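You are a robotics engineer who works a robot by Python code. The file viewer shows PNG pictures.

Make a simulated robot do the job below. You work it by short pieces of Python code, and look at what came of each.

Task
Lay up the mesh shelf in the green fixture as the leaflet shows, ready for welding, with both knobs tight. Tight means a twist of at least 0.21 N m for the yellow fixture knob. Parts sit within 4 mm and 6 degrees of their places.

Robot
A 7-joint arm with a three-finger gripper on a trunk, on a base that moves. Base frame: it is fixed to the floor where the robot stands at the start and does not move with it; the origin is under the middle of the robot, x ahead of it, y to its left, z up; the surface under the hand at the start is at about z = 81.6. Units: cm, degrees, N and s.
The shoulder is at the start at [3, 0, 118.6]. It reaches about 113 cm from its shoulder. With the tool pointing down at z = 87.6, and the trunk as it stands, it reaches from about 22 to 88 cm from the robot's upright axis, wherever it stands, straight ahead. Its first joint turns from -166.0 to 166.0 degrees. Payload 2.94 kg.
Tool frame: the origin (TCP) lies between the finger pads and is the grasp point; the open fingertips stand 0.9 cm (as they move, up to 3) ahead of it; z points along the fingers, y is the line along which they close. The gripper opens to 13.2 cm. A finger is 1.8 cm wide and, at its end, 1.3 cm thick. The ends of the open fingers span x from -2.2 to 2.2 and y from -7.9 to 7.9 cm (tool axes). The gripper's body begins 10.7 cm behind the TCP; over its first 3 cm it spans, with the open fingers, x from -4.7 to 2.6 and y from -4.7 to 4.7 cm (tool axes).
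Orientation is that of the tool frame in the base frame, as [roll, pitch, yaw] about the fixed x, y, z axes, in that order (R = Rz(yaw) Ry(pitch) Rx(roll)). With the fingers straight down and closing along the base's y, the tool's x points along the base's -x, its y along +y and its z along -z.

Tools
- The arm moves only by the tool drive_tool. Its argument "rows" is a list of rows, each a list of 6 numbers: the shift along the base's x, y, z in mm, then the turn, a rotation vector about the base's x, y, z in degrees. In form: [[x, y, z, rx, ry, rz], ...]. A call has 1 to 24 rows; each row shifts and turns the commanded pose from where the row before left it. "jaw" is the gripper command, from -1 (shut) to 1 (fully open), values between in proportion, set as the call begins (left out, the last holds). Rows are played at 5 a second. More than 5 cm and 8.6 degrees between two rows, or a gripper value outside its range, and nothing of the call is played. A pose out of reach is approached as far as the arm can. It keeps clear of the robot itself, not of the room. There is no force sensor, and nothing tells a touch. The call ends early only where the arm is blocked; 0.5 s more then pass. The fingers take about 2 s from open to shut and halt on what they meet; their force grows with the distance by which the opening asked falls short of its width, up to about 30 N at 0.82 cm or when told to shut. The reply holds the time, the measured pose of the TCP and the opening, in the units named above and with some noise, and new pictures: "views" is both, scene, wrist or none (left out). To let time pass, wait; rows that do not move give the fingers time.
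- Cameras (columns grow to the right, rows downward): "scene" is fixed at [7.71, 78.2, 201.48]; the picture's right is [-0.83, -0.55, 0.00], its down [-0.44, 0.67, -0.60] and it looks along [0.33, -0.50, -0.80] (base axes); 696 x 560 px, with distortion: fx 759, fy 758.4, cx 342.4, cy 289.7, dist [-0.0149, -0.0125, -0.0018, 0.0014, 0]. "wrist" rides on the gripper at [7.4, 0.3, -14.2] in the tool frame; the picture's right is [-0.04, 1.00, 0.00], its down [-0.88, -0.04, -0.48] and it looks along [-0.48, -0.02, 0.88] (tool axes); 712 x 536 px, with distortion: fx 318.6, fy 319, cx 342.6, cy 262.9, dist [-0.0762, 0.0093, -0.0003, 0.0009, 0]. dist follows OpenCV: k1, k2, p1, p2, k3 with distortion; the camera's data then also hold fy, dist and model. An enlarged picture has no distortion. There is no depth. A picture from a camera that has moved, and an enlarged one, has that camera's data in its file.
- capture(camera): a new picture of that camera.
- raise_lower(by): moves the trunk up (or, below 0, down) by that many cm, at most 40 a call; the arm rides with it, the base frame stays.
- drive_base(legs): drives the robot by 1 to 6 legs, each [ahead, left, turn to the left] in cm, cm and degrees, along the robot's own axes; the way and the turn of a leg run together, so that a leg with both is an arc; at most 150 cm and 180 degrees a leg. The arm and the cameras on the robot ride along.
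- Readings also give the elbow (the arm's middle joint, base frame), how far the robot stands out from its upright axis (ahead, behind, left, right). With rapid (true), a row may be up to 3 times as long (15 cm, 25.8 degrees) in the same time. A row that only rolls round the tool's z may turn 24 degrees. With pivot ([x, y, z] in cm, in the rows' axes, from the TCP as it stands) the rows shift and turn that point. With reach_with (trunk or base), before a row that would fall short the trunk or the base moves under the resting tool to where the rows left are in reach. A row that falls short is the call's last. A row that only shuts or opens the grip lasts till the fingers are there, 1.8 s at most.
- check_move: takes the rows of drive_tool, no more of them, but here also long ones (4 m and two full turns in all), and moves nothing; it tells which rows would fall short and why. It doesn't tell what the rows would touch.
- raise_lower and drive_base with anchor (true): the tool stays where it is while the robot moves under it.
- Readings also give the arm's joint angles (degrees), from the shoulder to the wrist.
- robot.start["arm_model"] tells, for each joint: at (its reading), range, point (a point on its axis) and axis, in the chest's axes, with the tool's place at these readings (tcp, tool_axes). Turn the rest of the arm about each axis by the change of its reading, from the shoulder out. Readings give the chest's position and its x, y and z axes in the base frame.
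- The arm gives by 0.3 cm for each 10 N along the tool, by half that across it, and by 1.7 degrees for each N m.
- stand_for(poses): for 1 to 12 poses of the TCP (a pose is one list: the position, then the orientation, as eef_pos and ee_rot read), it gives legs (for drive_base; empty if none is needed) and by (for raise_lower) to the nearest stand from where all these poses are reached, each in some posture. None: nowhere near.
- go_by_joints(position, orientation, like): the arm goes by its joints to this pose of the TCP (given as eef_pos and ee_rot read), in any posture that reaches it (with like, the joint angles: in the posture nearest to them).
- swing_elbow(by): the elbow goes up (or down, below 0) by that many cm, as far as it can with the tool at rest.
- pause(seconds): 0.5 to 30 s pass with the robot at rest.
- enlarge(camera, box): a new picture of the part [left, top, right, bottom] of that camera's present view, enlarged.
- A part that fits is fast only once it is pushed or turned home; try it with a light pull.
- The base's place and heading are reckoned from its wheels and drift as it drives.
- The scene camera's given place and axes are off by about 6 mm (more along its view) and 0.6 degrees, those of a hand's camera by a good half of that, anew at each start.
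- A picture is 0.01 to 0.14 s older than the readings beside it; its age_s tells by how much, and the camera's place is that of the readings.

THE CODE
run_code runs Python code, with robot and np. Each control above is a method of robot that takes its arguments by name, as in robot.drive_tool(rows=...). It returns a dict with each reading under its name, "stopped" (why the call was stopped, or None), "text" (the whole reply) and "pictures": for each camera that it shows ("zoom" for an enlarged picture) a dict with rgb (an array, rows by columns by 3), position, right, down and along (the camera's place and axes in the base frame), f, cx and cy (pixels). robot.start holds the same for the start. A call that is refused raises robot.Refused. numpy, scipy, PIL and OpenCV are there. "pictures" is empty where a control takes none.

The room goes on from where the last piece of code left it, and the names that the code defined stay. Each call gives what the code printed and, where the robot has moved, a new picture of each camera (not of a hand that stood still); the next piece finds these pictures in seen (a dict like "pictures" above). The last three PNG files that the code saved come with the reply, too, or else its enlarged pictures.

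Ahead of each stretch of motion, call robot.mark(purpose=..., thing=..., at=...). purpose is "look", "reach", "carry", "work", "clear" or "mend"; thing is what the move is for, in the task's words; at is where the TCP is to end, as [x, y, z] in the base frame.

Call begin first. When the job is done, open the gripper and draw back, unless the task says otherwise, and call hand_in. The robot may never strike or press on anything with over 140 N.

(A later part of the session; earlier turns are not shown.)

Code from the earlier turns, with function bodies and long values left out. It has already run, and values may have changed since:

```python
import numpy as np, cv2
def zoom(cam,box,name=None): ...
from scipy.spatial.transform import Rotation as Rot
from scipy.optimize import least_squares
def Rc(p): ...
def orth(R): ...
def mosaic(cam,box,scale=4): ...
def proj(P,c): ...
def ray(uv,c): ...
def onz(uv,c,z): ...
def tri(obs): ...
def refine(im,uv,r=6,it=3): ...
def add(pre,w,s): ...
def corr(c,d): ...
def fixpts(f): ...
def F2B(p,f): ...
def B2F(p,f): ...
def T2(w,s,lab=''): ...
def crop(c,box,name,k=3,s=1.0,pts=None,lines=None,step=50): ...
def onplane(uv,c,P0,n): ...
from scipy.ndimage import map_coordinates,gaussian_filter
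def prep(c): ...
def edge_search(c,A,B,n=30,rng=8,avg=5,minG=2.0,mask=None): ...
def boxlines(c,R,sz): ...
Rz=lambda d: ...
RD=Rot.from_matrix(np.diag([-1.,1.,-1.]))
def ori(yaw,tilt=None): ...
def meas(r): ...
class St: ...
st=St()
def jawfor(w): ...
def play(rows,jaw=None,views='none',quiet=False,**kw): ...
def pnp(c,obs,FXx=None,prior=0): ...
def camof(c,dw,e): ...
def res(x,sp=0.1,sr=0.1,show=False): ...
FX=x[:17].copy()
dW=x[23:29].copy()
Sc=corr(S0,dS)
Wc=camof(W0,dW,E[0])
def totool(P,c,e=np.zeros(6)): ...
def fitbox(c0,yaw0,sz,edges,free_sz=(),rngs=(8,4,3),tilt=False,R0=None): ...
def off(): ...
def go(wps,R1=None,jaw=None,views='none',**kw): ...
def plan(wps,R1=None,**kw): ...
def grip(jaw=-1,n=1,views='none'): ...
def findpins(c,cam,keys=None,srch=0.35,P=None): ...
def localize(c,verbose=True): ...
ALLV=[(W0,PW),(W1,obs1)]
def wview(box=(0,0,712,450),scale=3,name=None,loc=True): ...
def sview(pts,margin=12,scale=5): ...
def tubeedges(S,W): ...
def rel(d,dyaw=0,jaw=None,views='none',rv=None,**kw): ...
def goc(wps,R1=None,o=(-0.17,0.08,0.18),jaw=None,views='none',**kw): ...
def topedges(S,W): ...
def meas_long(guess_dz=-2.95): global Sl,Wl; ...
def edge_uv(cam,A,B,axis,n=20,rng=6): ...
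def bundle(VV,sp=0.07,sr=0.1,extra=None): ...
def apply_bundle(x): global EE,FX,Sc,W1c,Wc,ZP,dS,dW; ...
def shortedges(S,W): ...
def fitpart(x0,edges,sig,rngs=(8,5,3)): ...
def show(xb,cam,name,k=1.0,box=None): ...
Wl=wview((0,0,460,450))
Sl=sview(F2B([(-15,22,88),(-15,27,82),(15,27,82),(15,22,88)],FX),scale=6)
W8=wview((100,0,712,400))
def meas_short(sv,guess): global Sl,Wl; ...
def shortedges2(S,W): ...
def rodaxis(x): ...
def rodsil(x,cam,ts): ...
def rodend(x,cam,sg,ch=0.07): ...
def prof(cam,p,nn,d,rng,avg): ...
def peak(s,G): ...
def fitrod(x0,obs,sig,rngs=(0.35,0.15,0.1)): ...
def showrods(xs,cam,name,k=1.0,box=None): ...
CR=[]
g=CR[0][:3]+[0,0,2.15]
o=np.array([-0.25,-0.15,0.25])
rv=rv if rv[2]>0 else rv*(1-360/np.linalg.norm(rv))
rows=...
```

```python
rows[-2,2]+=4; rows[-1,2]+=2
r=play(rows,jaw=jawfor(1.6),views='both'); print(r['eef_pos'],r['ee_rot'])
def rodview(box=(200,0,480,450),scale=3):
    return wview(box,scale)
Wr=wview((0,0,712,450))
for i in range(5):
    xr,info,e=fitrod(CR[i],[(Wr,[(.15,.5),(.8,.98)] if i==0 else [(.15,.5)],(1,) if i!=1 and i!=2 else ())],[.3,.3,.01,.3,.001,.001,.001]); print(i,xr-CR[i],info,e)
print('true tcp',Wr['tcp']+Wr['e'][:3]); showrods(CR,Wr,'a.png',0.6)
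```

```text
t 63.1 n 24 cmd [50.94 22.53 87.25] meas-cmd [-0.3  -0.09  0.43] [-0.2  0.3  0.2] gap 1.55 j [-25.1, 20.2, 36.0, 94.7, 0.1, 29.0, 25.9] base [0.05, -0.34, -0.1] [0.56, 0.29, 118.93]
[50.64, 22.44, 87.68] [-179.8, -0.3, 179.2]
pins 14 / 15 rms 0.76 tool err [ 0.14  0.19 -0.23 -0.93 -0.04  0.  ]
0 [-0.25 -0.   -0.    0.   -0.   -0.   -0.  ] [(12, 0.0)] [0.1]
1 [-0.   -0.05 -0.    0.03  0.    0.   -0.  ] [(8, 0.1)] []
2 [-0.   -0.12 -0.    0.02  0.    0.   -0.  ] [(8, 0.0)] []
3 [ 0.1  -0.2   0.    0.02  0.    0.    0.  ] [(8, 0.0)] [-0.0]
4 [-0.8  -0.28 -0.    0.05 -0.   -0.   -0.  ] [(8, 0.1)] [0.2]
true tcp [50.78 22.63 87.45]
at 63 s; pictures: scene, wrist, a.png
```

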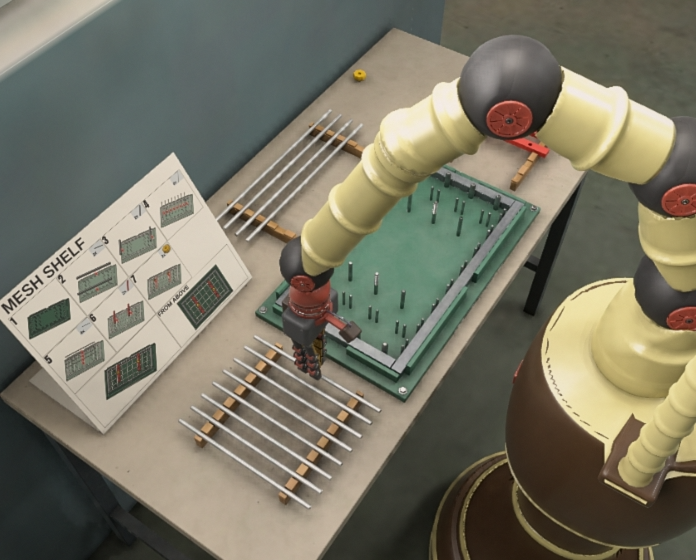

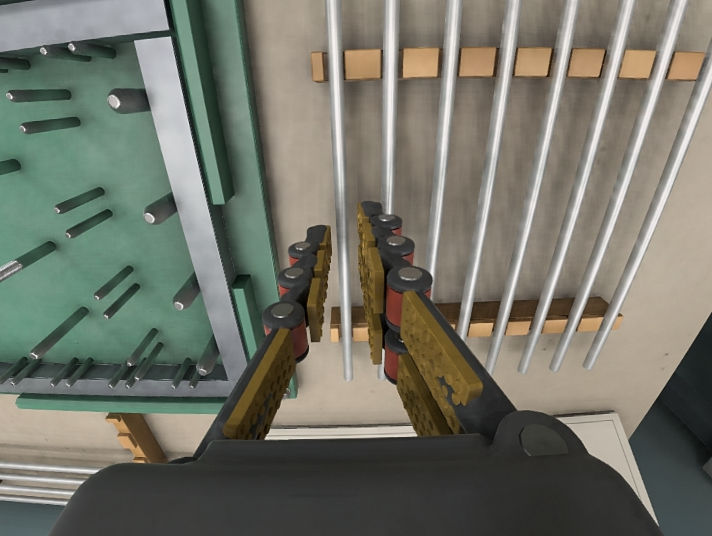

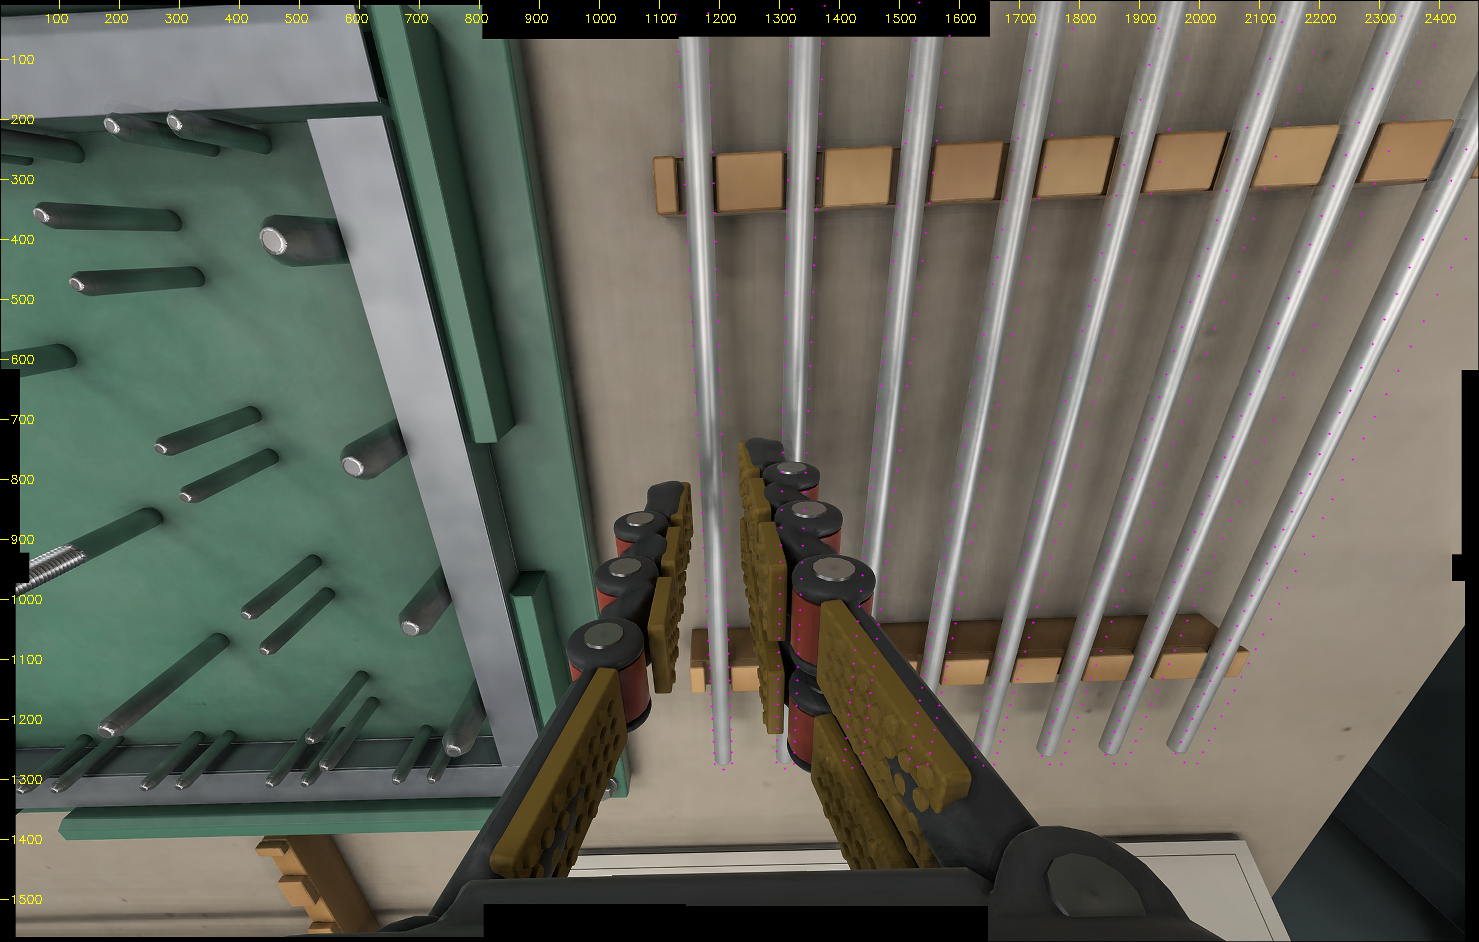

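```python
ALLV.pop()
raw=dict(Wr); 
def uncam(W):
    # undo the pin-based tool correction
    e=W['e']; Re=Rot.from_rotvec(e[3:],degrees=True).as_matrix().T; q=dict(W)
    q['position']=W['tcp']+Re@(W['position']-W['tcp']-e[:3])
    for k in('right','down','along'): q[k]=Re@W[k]
    q['e']=np.zeros(6); return q
Wr0=uncam(Wr)
for i in range(8):
    xr,info,e=fitrod(CR[i],[(Wr0,[(.15,.5),(.8,.98)] if i==0 else [(.15,.5)],(1,) if i in(0,4,5,6,7) else ())],[.3,.3,.01,.3,.001,.001,.001]); print(i,xr-CR[i],info,e)
P=fixpts(FX)
print({k:np.round(u-proj(P[k],Wr0)[0],1).tolist() for k,u in Wr['obs'].items()})
o_=crop(Wr0,[0,150,800,800],'a.png',1.6,pts=list(P.values()),step=100)
```

```text
0 [-0.16 -0.13 -0.    0.01 -0.   -0.   -0.  ] [(12, 0.1)] [0.0]
1 [-0.   -0.13 -0.   -0.01 -0.   -0.   -0.  ] [(8, 0.1)] []
2 [-0.   -0.14 -0.   -0.01 -0.   -0.   -0.  ] [(8, 0.0)] []
3 [-0.   -0.15 -0.   -0.01 -0.   -0.   -0.  ] [(8, 0.1)] []
4 [-0.51 -0.14 -0.    0.05 -0.   -0.   -0.  ] [(8, 0.1)] [0.1]
5 [-0.19 -0.16 -0.    0.   -0.   -0.   -0.  ] [(8, 0.1)] [0.0]
6 [-0.2  -0.17 -0.    0.   -0.   -0.   -0.  ] [(8, 0.1)] [0.0]
7 [-0.21 -0.2  -0.   -0.02 -0.   -0.   -0.  ] [(6, 0.0)] [0.0]
{'n14': [-15.3, -11.6], 'n15': [-14.8, -11.8], 'l0': [-14.8, -11.3], 'l1': [-13.4, -10.3], 'l2': [-10.6, -8.2], 'l3': [-10.0, -7.5], 'l4': [-8.5, -5.8], 'l5': [-7.7, -6.1], 'l6': [-7.1, -6.0], 'l7': [-7.5, -6.8], 'L0': [-18.3, -10.9], 'L1': [-13.5, -5.4], 'L2': [-10.5, -2.4], 'L3': [-9.3, -3.2]}
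at 63 s; pictures: a.png
```

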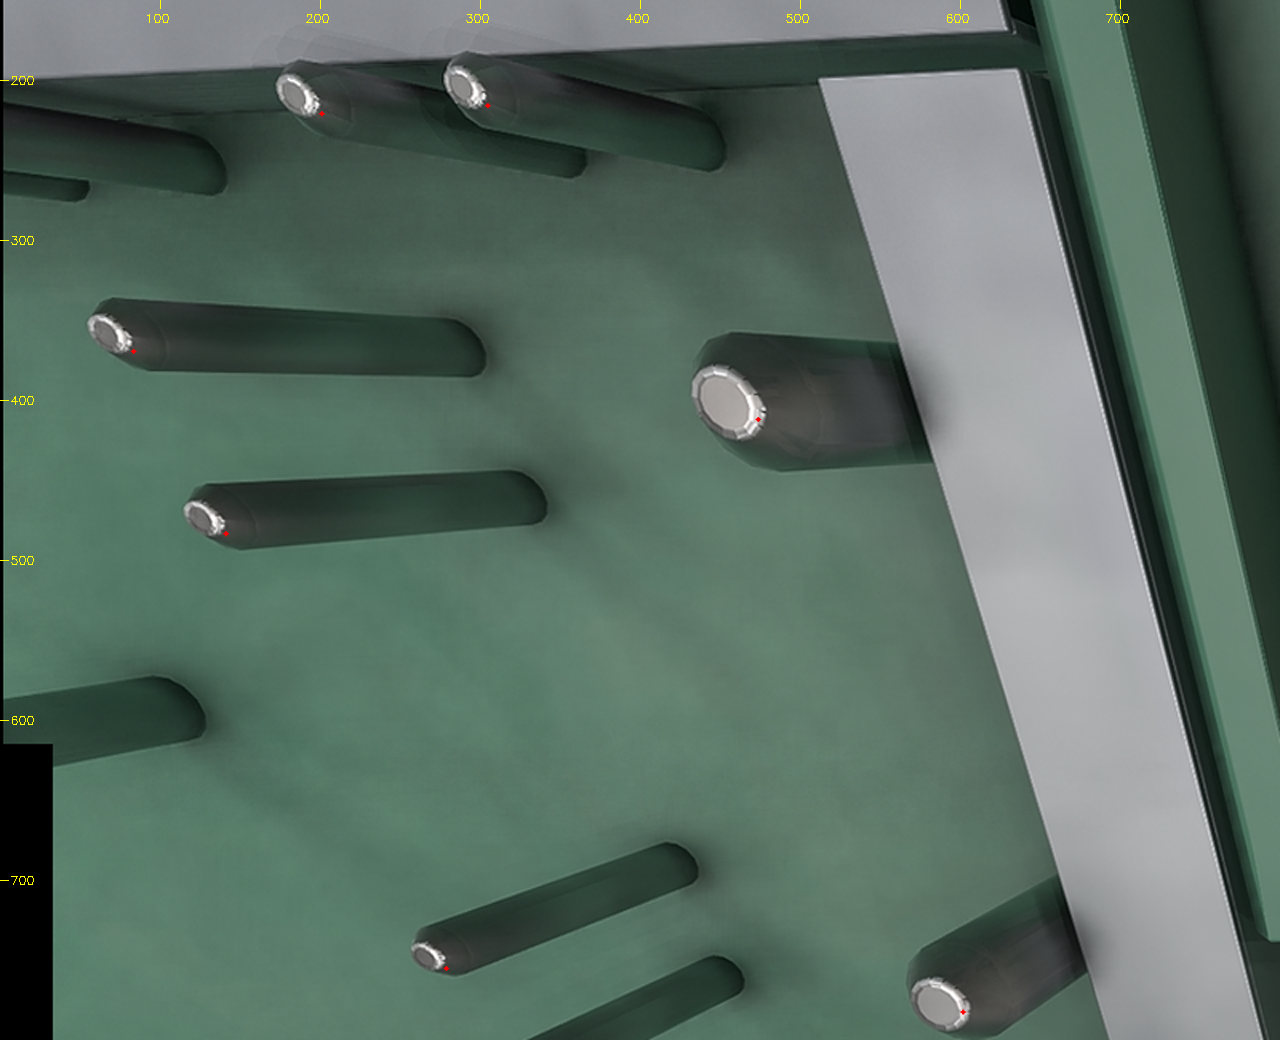

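```python
rob=lambda r:np.sign(r)*np.sqrt(np.log1p(r*r))
def localize(c,verbose=True):
    e=np.zeros(6); P=fixpts(FX); sg=np.array([.15,.15,.12,.1,.1,.12])
    for srch in(0.5,0.25):
        obs=findpins(c,camof(c,dW,e),srch=srch)
        if len(obs)<3: print('few pins',list(obs)); return camof(c,dW,np.zeros(6)),np.zeros(6),obs
        X=np.array([P[k] for k in obs]); U=np.array(list(obs.values()))
        for sc in(8,3,1.5):
            s=least_squares(lambda e:np.r_[rob((proj(X,camof(c,dW,e))-U).ravel()/sc),e/sg],e); e=s.x
    rr=proj(X,camof(c,dW,e))-U; good=np.linalg.norm(rr,axis=1)<3.5
    if verbose: print('pins',good.sum(),'/',len(obs),'rms',np.sqrt((rr[good]**2).mean()).round(2),'tool err',e)
    return camof(c,dW,e),e,{k:obs[k] for k,g in zip(obs,good) if g}
xB2=bundle(ALLV,sp=0.08)
# true tcp = reading + (0.16,0.14,0)
r=rel([(-0.08,-0.24,-0.9),(-0.08,-0.24,-2.65)],rv=[0,-0.2,-0.2],v=6,acc=20,rot=(0,.5),blend=0.6)
print(r['eef_pos'],r['ee_rot'])
w=zoom('wrist',[290,170,410,260],'a.png')
```

```text
{'x0': 51.061, 'y0': -10.701, 'yaw': -1.042, 'pitch': 5.599, 'gap': 1.559, 'xn': 11.611, 'zn': 84.661, 'lp': 5.994, 'lgap': 1.556, 'ly': 16.794, 'zl': 85.477, 'Ly': 22.278, 'zL': 85.377, 'gy': 11.197, 'gx': 6.009, 'zg': 86.921, 'zs': 87.93}
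dS [-0.49 -0.    0.22 -0.13  0.18  0.2 ] dW [-0.18 -0.16 -0.14 -0.14 -0.02 -0.05]
[ 7.83 -2.3   7.92 -4.86  7.99 -7.46  2.87 -0.22  2.92 -2.75  2.98 -5.3   1.19  1.16  1.16]
[ 48.92 -12.06 113.71] -180 59 [ 0.04  0.12  0.02 -0.    0.17 -0.  ]
[ 70.98 -16.81  95.24] -91 27 [-0.08 -0.04  0.09 -0.    0.05 -0.14]
[ 64.37 -10.91  89.51] -91 19 [-0.12 -0.02  0.03  0.05  0.19 -0.09]
[ 64.12 -11.07  87.73] -91 18 [ 0.   -0.03  0.03  0.03  0.16 -0.11]
[ 75.83 -17.06  86.32] -91 9 [-0.11 -0.06  0.24  0.04  0.03  0.07]
[ 37.93 -10.47  89.26] -91 20 [-0.14 -0.01 -0.06 -0.12 -0.11  0.03]
[ 38.03 -10.38  87.74] -91 18 [-0.02 -0.05 -0.07 -0.08 -0.05  0.02]
[ 38.13 -10.4   87.7 ] -91 12 [-0.06 -0.03  0.08 -0.01  0.02  0.08]
[ 49.67 -43.54  88.81] 179 12 [-0.1   0.03  0.01  0.07  0.04  0.05]
[51.47 13.15 89.7 ] 178 17 [ 0.11  0.04 -0.09  0.05 -0.08  0.08]
[51.47 13.15 89.7 ] 178 13 [ 0.11  0.04 -0.08  0.   -0.02  0.06]
[51.63 13.34 87.55] 179 14 [ 0.02  0.04 -0.04  0.04  0.03  0.1 ]
[51.65 13.19 85.6 ] 179 10 [ 0.02 -0.02  0.    0.03 -0.06  0.15]
[ 49.43 -48.09  88.83] -1 7 [ 0.15 -0.02 -0.   -0.03 -0.17  0.04]
[ 50.45 -34.85  89.56] -1 16 [ 0.03 -0.08 -0.    0.13  0.05 -0.01]
[ 50.78 -34.62  87.7 ] -1 15 [ 0.09  0.06 -0.04  0.2   0.08 -0.08]
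[ 50.65 -34.68  85.52] -1 10 [ 0.    0.06  0.01  0.11  0.2  -0.1 ]
t 64.2 n 4 cmd [50.86 22.29 84.6 ] meas-cmd [-0.16  0.03  0.2 ] [0.2 0.1 0.4] gap 1.55 j [-25.0, 22.5, 37.4, 93.7, 0.1, 25.9, 25.6] base [0.05, -0.34, -0.1] [0.57, 0.3, 118.93]
[50.7, 22.32, 84.8] [179.8, 0.1, 179.2]
at 64 s; pictures: scene, wrist, a.png
```

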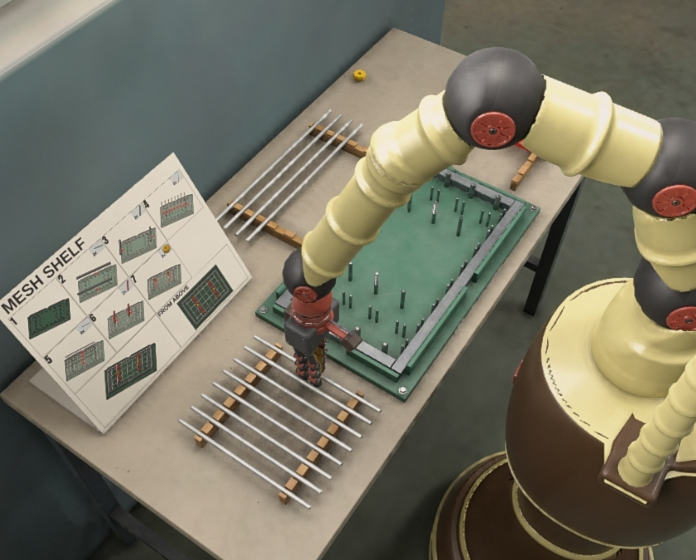

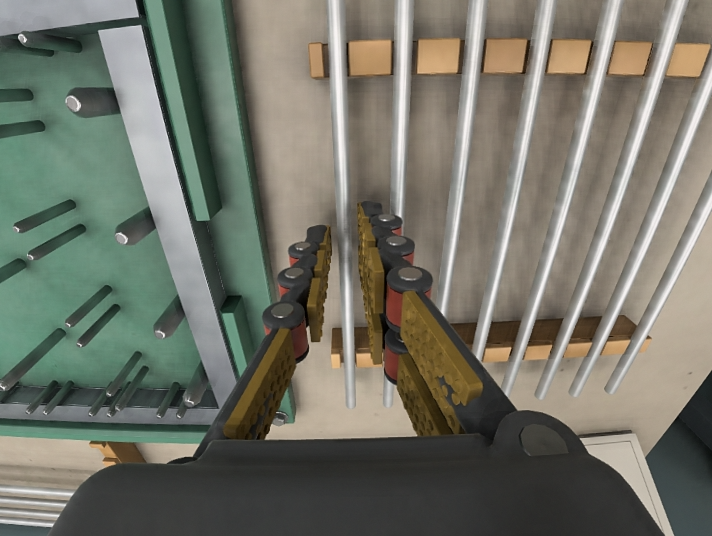

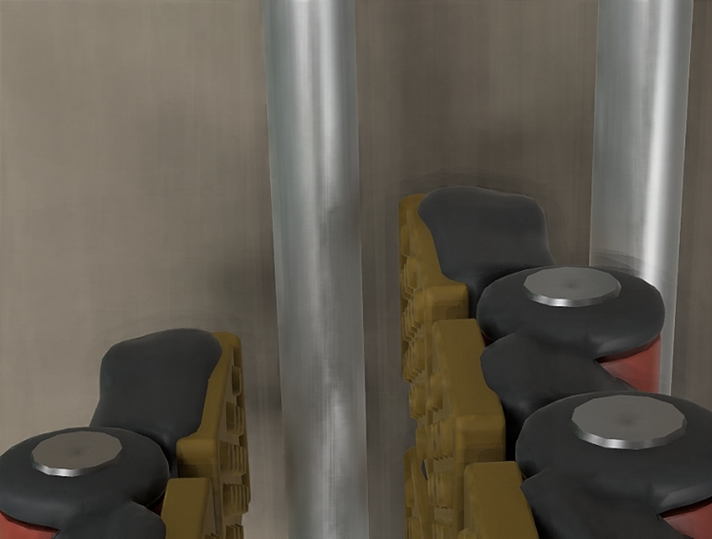

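```python
r=grip(-1); gp,gR=meas(r)
tg=F2B([0.0,-19.6,87.9],FX); print(tg)
robot.mark(purpose='carry',thing='cross rod',at=[tg[0],tg[1],86.1])
def carry_rod(tg,R1,o,h=93.5,**kw):
    return play(plan([(st.p[0],st.p[1],h),(tg[0]-o[0],tg[1]-o[1],h),np.array(tg)-o],R1,v=23,acc=35,blend=[(6,7),(7,4.5)],vend=9,dend=1.5,rot=(.2,.9)),**kw)
r=carry_rod(tg,ori(FX[2]-0.2),np.array([-0.1,0.1,0.1]),views='both'); print(r['eef_pos'],r['ee_rot'])
def meas_cross(v,guess,spans=None,name='a.png'):
    global Wl,Sl
    Wl=wview((100,0,600,450)); Sl=sview(F2B([(-15,v-2,88),(-15,v+2,83),(15,v+2,83),(15,v-2,88)],FX),scale=6)
    xr,info,e=fitrod(guess,[(Wl,[(.13,.4),(.85,.98)],(1,)),(Sl,spans or [(.02,.2),(.62,.98)],(-1,1))],[.3,.3,.3,.5,.5,.03,.001])
    f=B2F(xr[:3],FX); print(xr,info,e); print('fix',f,'dv',round(f[1]-v,2),'yaw',round(xr[3]-FX[2],2),'pitch',round(xr[4],2),'in tool',totool(xr[:3],Wl,Wl['e']))
    showrods([xr],Sl,name,1.3); return xr
p,R=meas(st.last)
xr=meas_cross(-19.6,np.r_[p+[-.1,0,-2.05],-1.04,0,27.85,.4])
```

```text
t 65.2 n 1 cmd [50.86 22.29 84.6 ] meas-cmd [-0.22  0.08  0.24] [0.1 0.1 0.4] gap 0.75 j [-25.0, 22.5, 37.4, 93.8, 0.1, 25.9, 25.7] base [0.05, -0.34, -0.1] [0.56, 0.3, 118.92]
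[ 50.78 -30.26  87.9 ]
t 69.9 n 18 cmd [ 50.88 -30.36  87.8 ] meas-cmd [-0.2   0.1   0.24] [ 0.2  -0.1   0.44] gap 0.75 j [32.5, 23.7, 34.4, 89.2, 0.4, 32.4, -32.0] base [0.05, -0.34, -0.1] [0.5, -0.32, 118.84]
[50.68, -30.26, 88.04] [179.8, 0.1, 179.2]
pins 7 / 7 rms 0.72 tool err [-0.05  0.11 -0.07  0.01 -0.01  0.03]
[ 50.66 -30.16  86.    -0.95  -0.11  27.84   0.4 ] [(9, 0.2), (13, 0.4)] [1.2, 0.2, -0.7]
fix [ -0.12 -19.5   86.  ] dv 0.1 yaw 0.09 pitch -0.11 in tool [-0.03 -0.01  1.97]
at 70 s; pictures: scene, wrist, a.png
```

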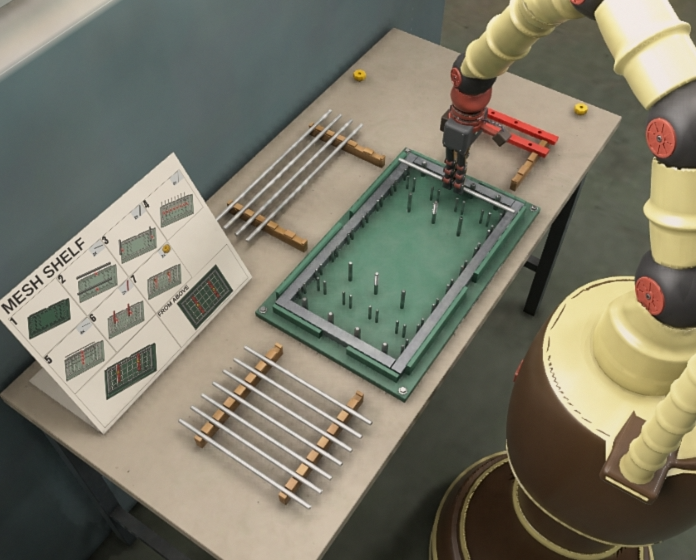

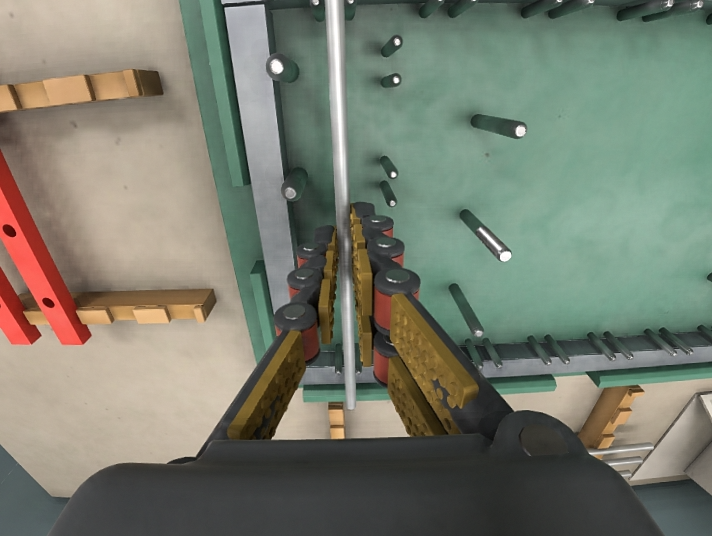

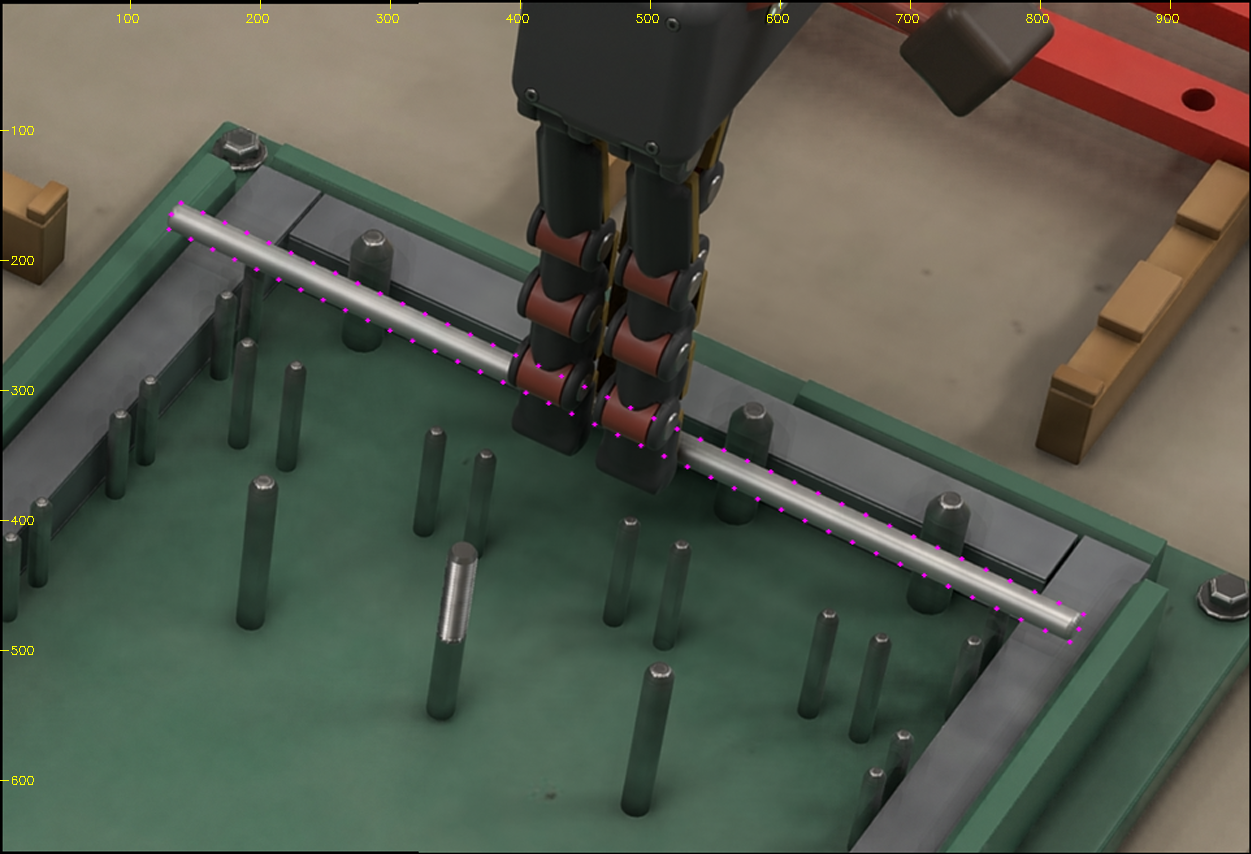

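```python
ZR=ZP+2.4
def lower_cross(xr,v,views='both'):
    f=B2F(xr[:3],FX); d=F2B([0,v,ZR+0.02],FX)-xr[:3]
    return rel([(d[0],d[1],d[2]*0.35),d],rv=[0,xr[4],-(xr[3]-FX[2])],v=4,acc=12,rot=(0,.4),blend=0.4,views=views)
r=lower_cross(xr,-19.6)
xr2=meas_cross(-19.6,np.r_[F2B([0,-19.6,ZR],FX),-1.04,0,27.85,.4])
```

```text
t 71.3 n 5 cmd [ 51.   -30.47  85.84] meas-cmd [-0.28  0.02  0.26] [0.3  0.1  0.43] gap 0.75 j [32.7, 25.6, 35.0, 88.1, 0.5, 31.1, -32.2] base [0.05, -0.34, -0.1] [0.51, -0.32, 118.85]
pins 7 / 7 rms 0.97 tool err [-0.02  0.21 -0.11  0.01 -0.01  0.02]
[ 50.7  -30.34  84.11  -1.07  -0.22  27.87   0.4 ] [(9, 0.1), (13, 0.2)] [0.3, -0.5, -1.9]
fix [ -0.08 -19.68  84.11] dv -0.08 yaw -0.03 pitch -0.22 in tool [-0.   -0.11  1.88]
at 71 s; pictures: scene, wrist, a.png
```

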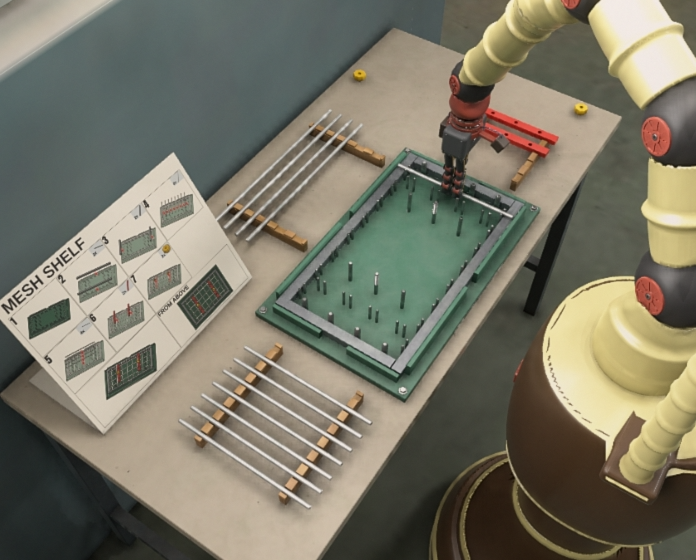

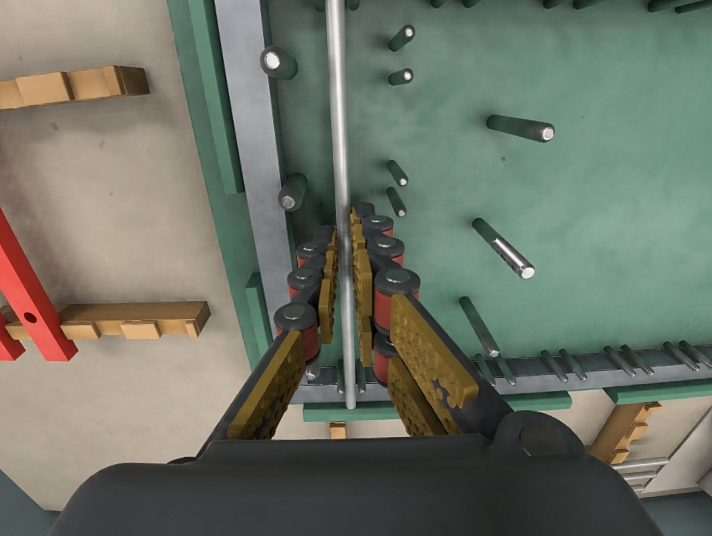

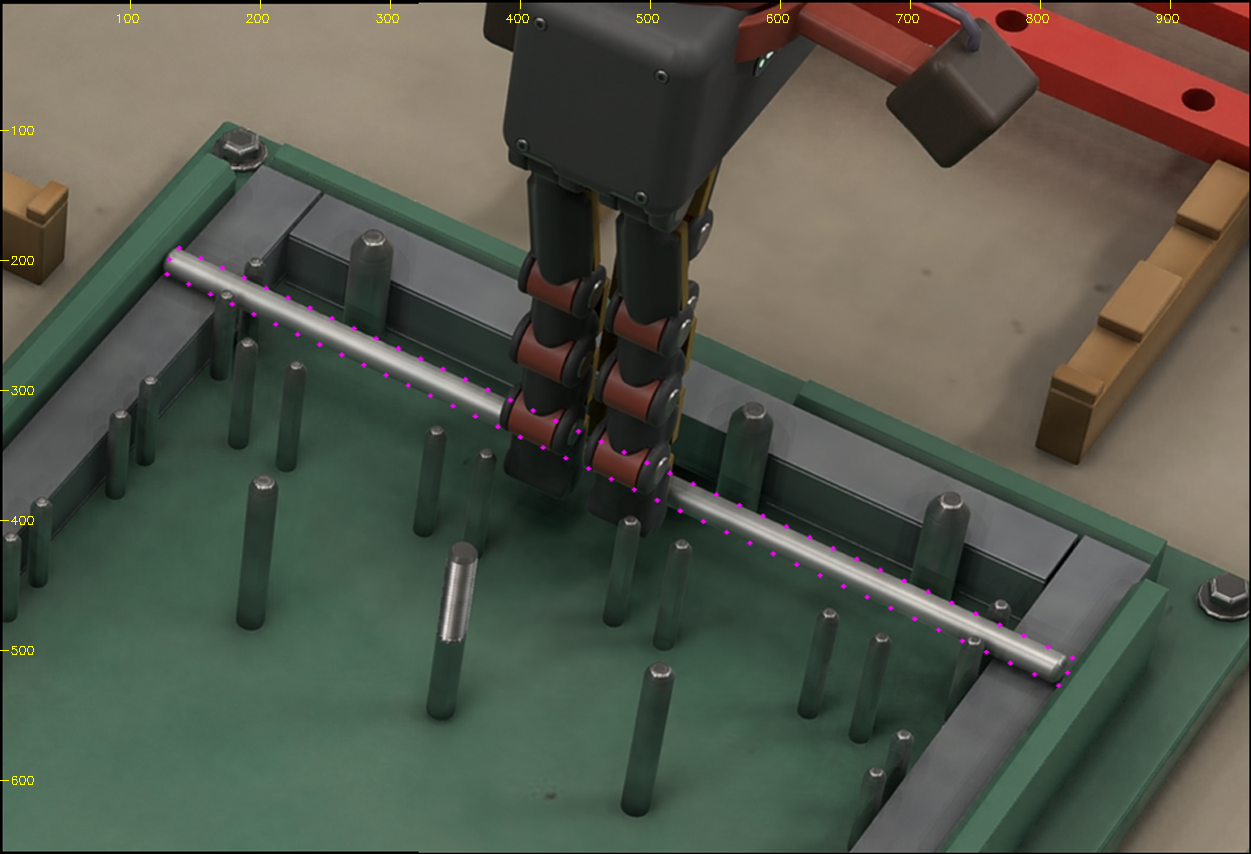

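```python
def to_rod(i,d=0.0,rel_gap=1.6,o=(-0.15,0.04,0.13),h=93.5,release=True):
    p,R=meas(st.last)
    if release:
        robot.mark(purpose='clear',thing='cross rod',at=[p[0],p[1],h])
        grip(jawfor(rel_gap))
    g=CR[i][:3]+d*rodaxis(CR[i])+[0,0,2.05]
    robot.mark(purpose='reach',thing='cross rod',at=g.tolist())
    o=np.array(o)
    up=6 if abs(st.R.apply([0,0,1])[2]+1)<0.005 else 2.5
    rows=plan([(st.p[0]+.1,st.p[1],h+ (0 if up==6 else 1)),(g[0]-o[0],g[1]-o[1],h-1),g-o],ori(-1.3),v=23.5,acc=40,blend=[(2.5,6),(7,4)],vend=7,dend=2.2,rot=(.2,.85))
    r=play(rows,jaw=jawfor(1.6) if rel_gap==1.6 else None,views='both'); print(r['eef_pos'],r['ee_rot'])
    return check_rod(CR[i])
def check_rod(x0):
    W=wview((260,0,430,440),scale=4,loc=False)
    xr,info,e=fitrod(x0,[(W,[(.2,.4),(.85,.98)],(1,))],[.3,.3,.01,.5,.001,.001,.001])
    t=totool(xr[:3],W); print('rod in tool',t,'yaw vs tool',round(xr[3]-(W['Rt']*RD.inv()).as_rotvec(degrees=True)[2],2),info,e); return t
t=to_rod(1)
w=zoom('wrist',[290,170,410,260],'a.png')
```

```text
t 72.3 n 1 cmd [ 51.   -30.47  85.84] meas-cmd [-0.12  0.15  0.27] [0.3  0.1  0.43] gap 1.6 j [32.7, 25.8, 34.9, 87.9, 0.5, 31.2, -32.1] base [0.05, -0.34, -0.1] [0.5, -0.32, 118.85]
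t 77.3 n 19 cmd [50.9  25.21 84.67] meas-cmd [0.02 0.08 0.17] [ 0.2 -0.   0.4] gap 1.6 j [-27.7, 23.5, 37.6, 91.1, 0.4, 27.5, 28.3] base [0.05, -0.34, -0.1] [0.64, 0.37, 118.83]
[50.92, 25.29, 84.84] [179.8, 0.0, 179.1]
rod in tool [ 0.23 -0.12  2.09] yaw vs tool -0.14 [(8, 0.0)] [0.0]
at 77 s; pictures: scene, wrist, a.png
```

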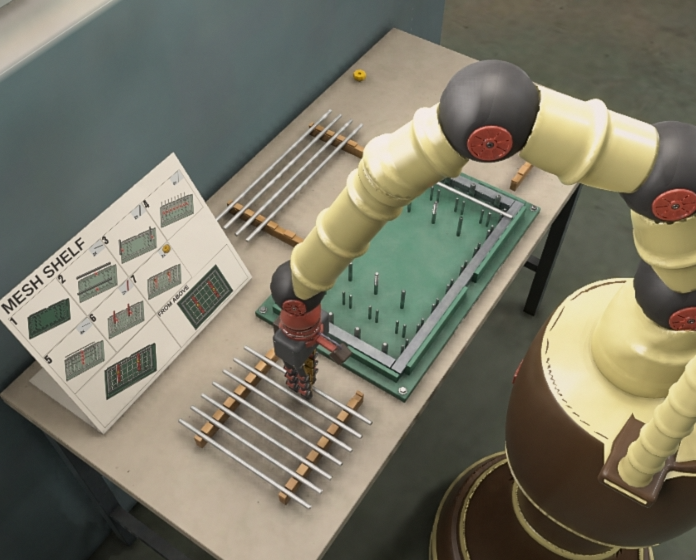

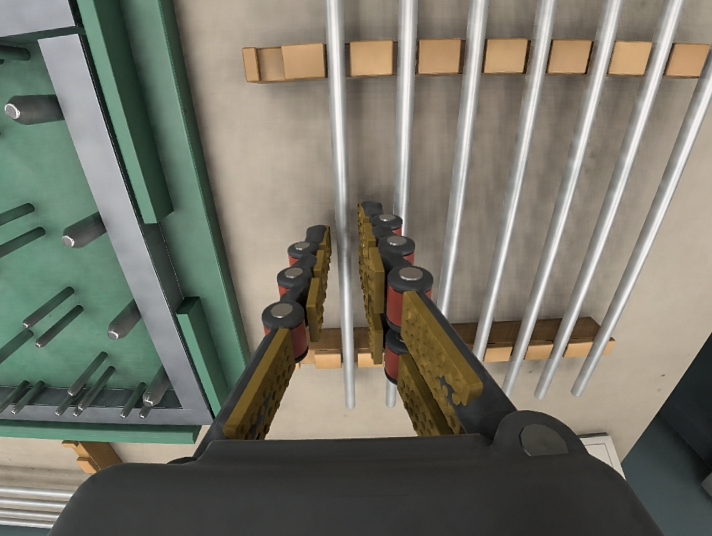

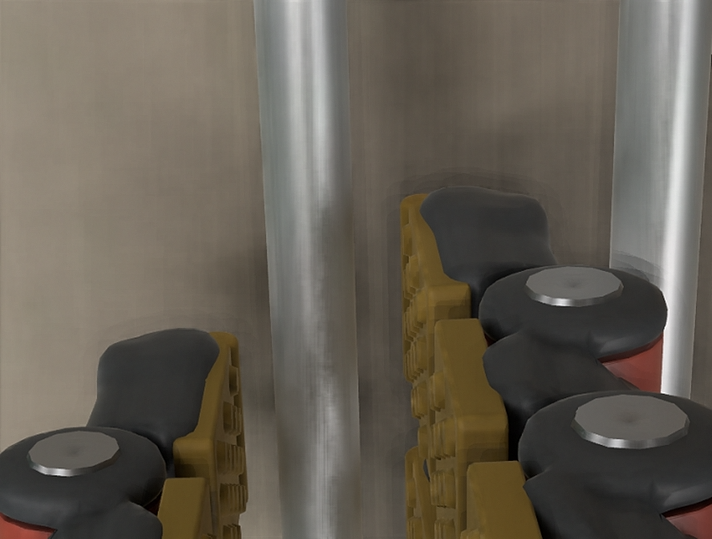

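```python
def carry_cross(v,t,lean=0.,stud=False,o=(-0.2,0.15,0.17),zh=85.9):
    R1=Rot.from_euler('z',FX[2],degrees=True)*ori(0,[lean,0,0])
    tin=np.array([t[0],0,t[2]-0.05])
    tg=F2B([0,v,zh],FX)-R1.apply(tin); o=np.array(o)
    robot.mark(purpose='carry',thing='cross rod',at=(tg+[0,0,ZR-zh]).tolist())
    h=95.5 if stud else 93.5
    Rc_=Rot.from_rotvec([-0.15,0,-0.42],degrees=True)*R1
    rows=plan([(st.p[0],st.p[1],h),(tg[0]-o[0],tg[1]-o[1],h),tg-o],Rc_,v=23.5,acc=35,blend=[(6,7),(7,4 if stud else 4.2)],vend=9,dend=4 if stud else 1.5,rot=(.2,.8))
    r=play(rows,views='both'); p,R=meas(r); print(r['eef_pos'],r['ee_rot'])
    return np.r_[p+R.apply(tin)+[0,.1,-.05],-1.04,0,27.85,.4]
r=grip(-1)
g=carry_cross(-14.0,t,lean=15,stud=True)
xr=meas_cross(-14.0,g)
```

```text
t 78.2 n 1 cmd [50.9  25.21 84.67] meas-cmd [0.03 0.11 0.18] [0.3  0.09 0.4 ] gap 0.76 j [-27.7, 23.5, 37.6, 91.0, 0.3, 27.6, 28.3] base [0.05, -0.34, -0.1] [0.65, 0.38, 118.83]
t 83.2 n 19 cmd [ 51.31 -25.35  87.7 ] meas-cmd [-0.12 -0.16  0.23] [ 0.05 -0.1   0.36] gap 0.76 j [34.0, 25.5, 35.3, 85.8, 18.5, 42.7, -47.7] base [0.05, -0.34, -0.1] [0.56, -0.18, 118.81]
[51.19, -25.51, 87.93] [165.1, 0.1, 178.9]
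pins 7 / 7 rms 1.22 tool err [ 0.15  0.22 -0.07  0.02 -0.01  0.06]
[ 51.2  -24.89  85.9   -1.24  -0.04  27.82   0.4 ] [(9, 0.1), (13, 0.2)] [2.9, 2.3, 0.1]
fix [  0.32 -14.22  85.9 ] dv -0.22 yaw -0.2 pitch -0.04 in tool [ 0.16 -0.12  2.01]
at 83 s; pictures: scene, wrist, a.png
```

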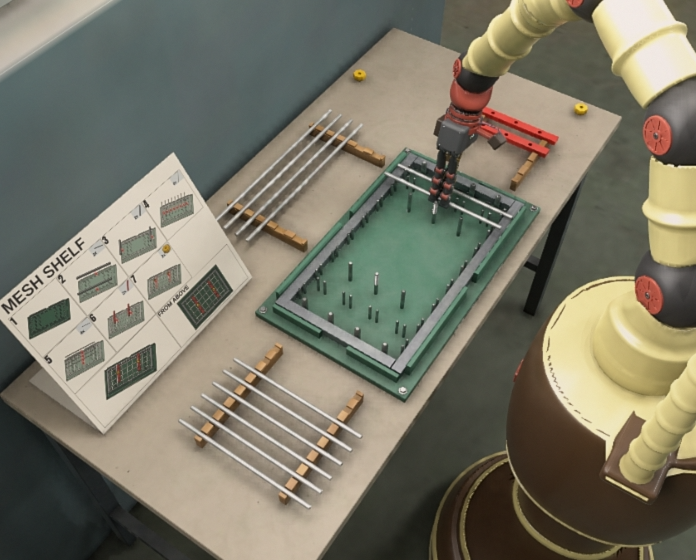

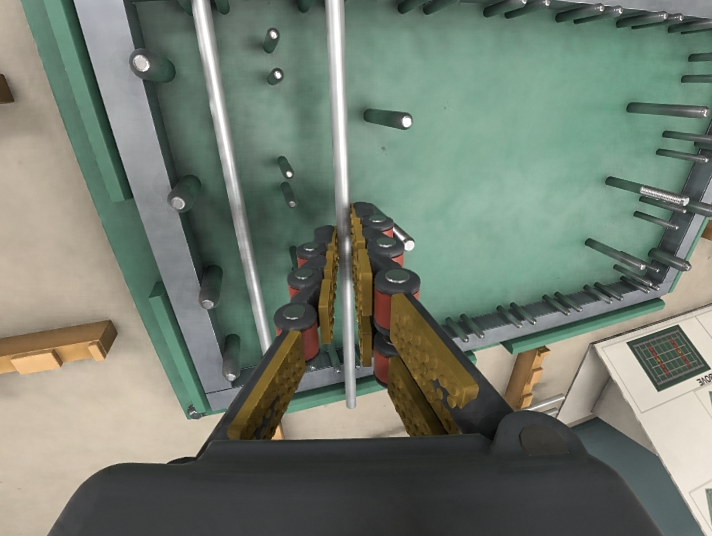

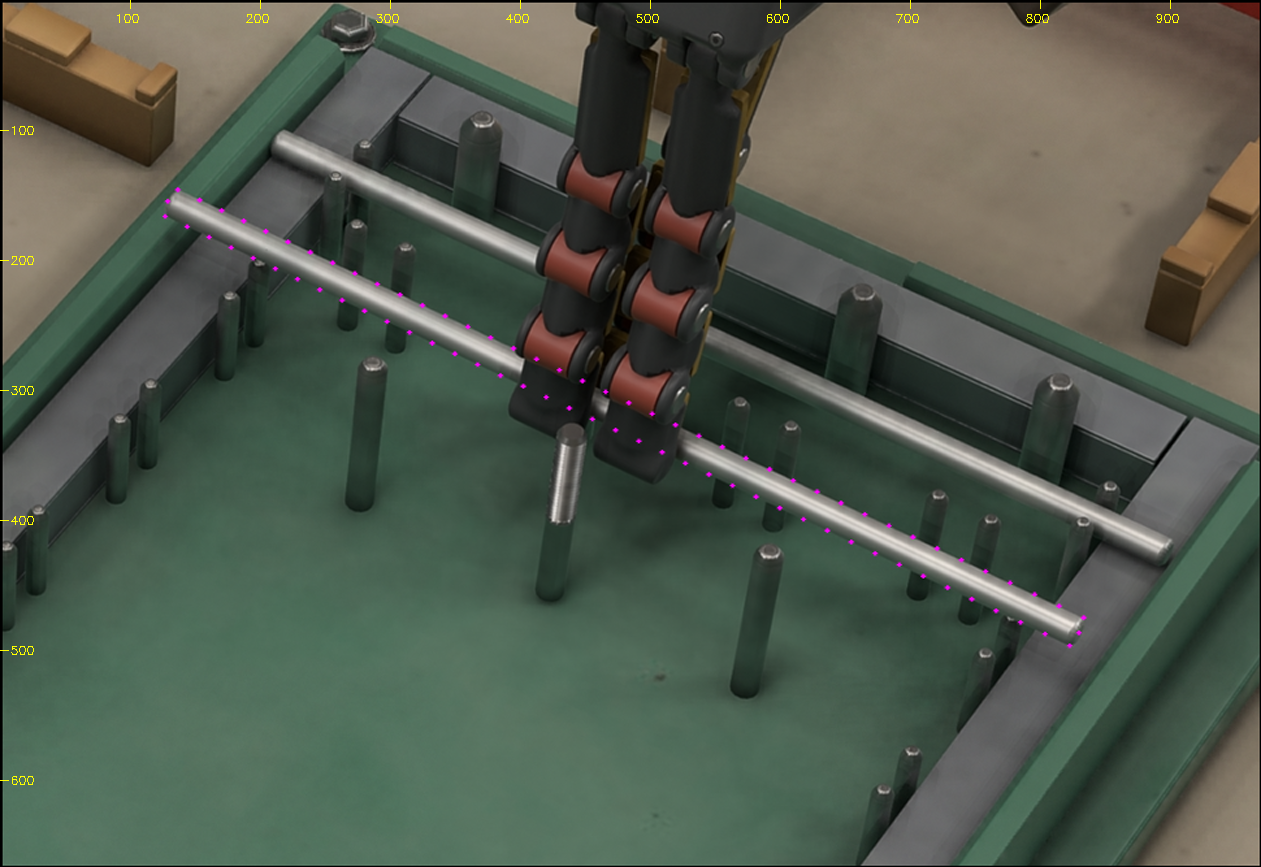

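```python
c=dict(Wl); im=Wl['rgb'].copy()
for k,u in Wl['obs'].items(): cv2.circle(im,tuple(int(a) for a in u),12,(255,255,0),1)
for p_ in proj(list(fixpts(FX).values()),Wl):
    if np.abs(p_).max()<1e4: cv2.circle(im,tuple((p_*16).astype(int).tolist()),24,(255,0,0),-1,cv2.LINE_AA,4)
c['rgb']=im; showrods([xr],c,'a.png',1.1,[300,0,1500,1400])
```

```text
at 83 s; pictures: a.png
```

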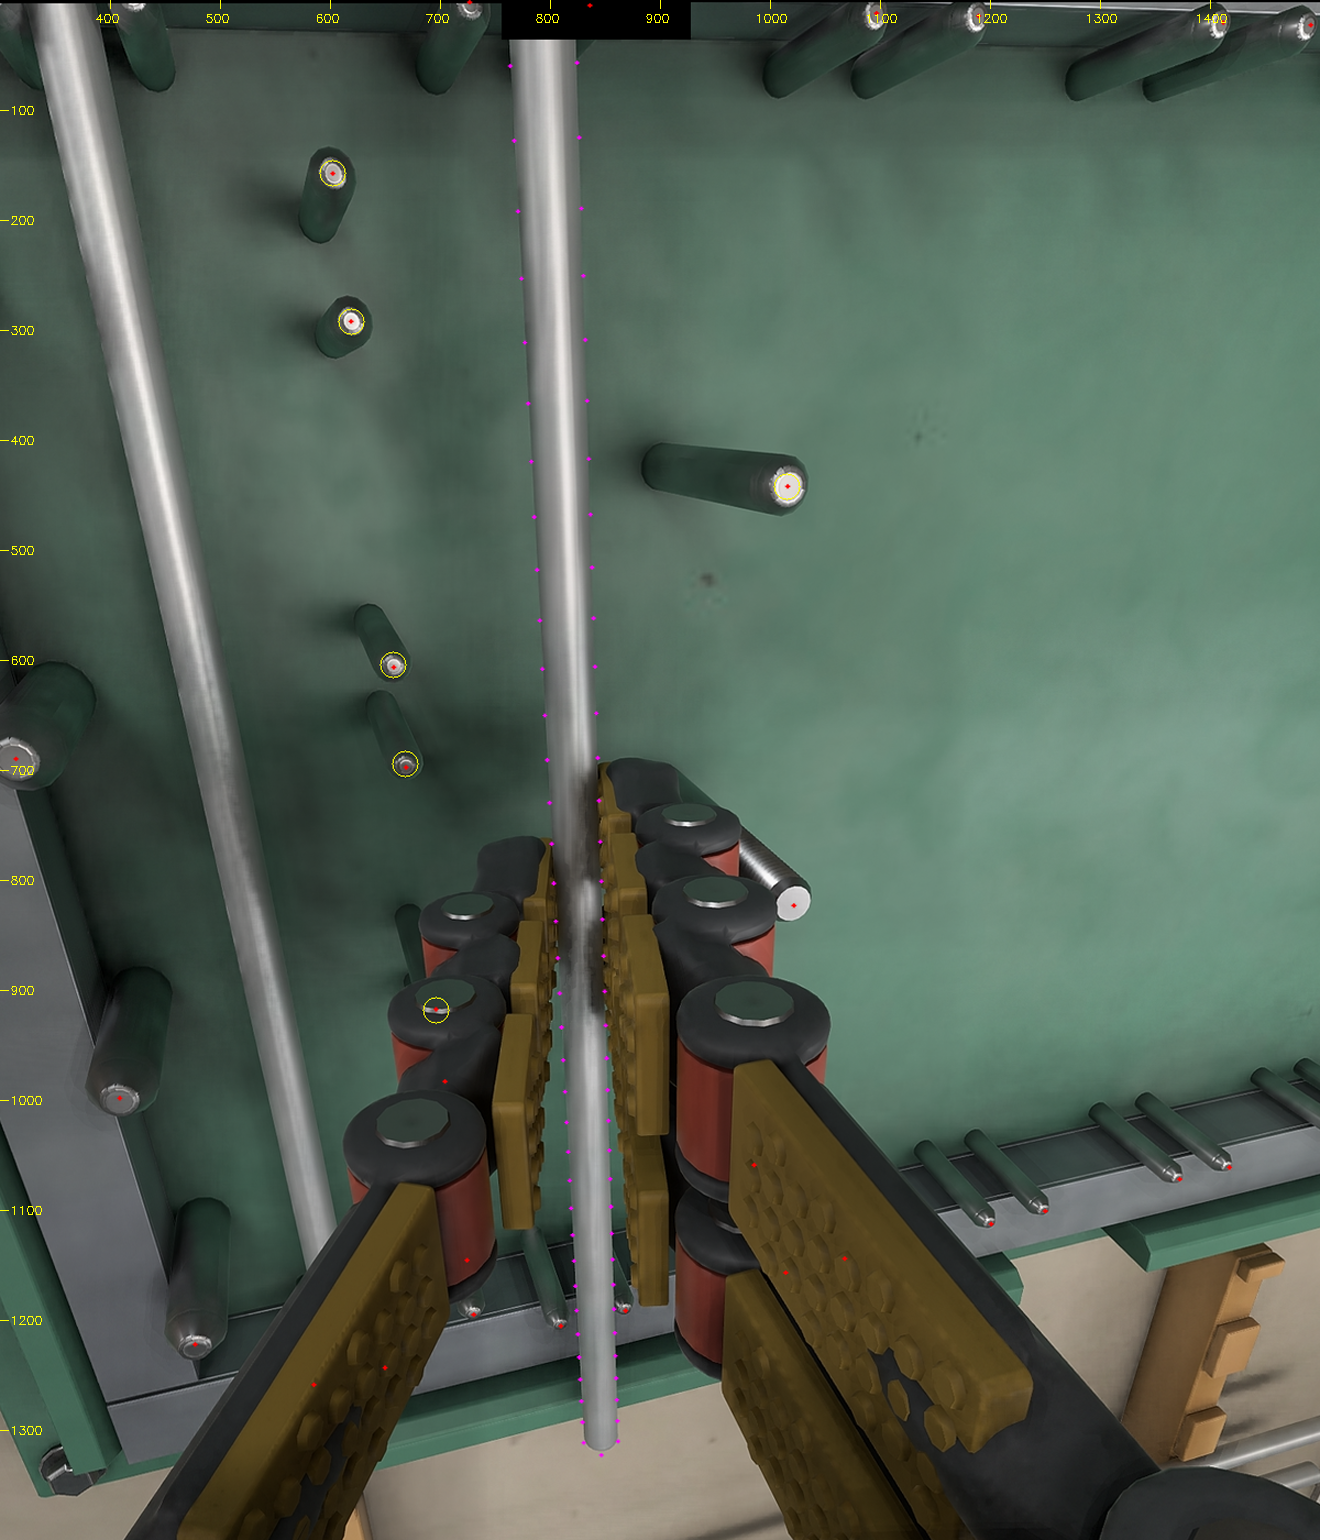

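```python
xr[0]-=0.04
r=lower_cross(xr,-14.0)
def meas_cross(v,guess,spans=None,name='a.png'):
    global Wl,Sl
    Wl=wview((0,0,712,450)); Sl=sview(F2B([(-15,v-2,88),(-15,v+2,83),(15,v+2,83),(15,v-2,88)],FX),scale=6)
    xr,info,e=fitrod(guess,[(Wl,[(.13,.4),(.85,.98)],(1,)),(Sl,spans or [(.02,.2),(.62,.98)],(-1,1))],[.3,.3,.3,.5,.5,.03,.001])
    f=B2F(xr[:3],FX); print(xr,info,e); print('fix',f,'dv',round(f[1]-v,2),'yaw',round(xr[3]-FX[2],2),'pitch',round(xr[4],2),'in tool',totool(xr[:3],Wl,Wl['e']))
    showrods([xr],Sl,name,1.1); return xr
xr2=meas_cross(-14,np.r_[F2B([0,-14,ZR],FX),-1.04,0,27.85,.4])
```

```text
t 84.4 n 5 cmd [ 51.03 -25.12  85.85] meas-cmd [-0.14 -0.09  0.18] [-0.05 -0.06  0.16] gap 0.76 j [33.9, 26.7, 36.2, 85.5, 19.2, 41.0, -48.5] base [0.05, -0.34, -0.1] [0.57, -0.21, 118.82]
pins 16 / 19 rms 0.87 tool err [0.08 0.17 0.2  0.04 0.17 0.1 ]
[ 50.91 -24.59  84.13  -1.07  -0.08  27.82   0.4 ] [(9, 0.1), (13, 0.2)] [0.6, 1.6, 0.3]
fix [  0.02 -13.92  84.13] dv 0.08 yaw -0.03 pitch -0.08 in tool [ 0.07 -0.1   2.14]
at 84 s; pictures: scene, wrist, a.png
```

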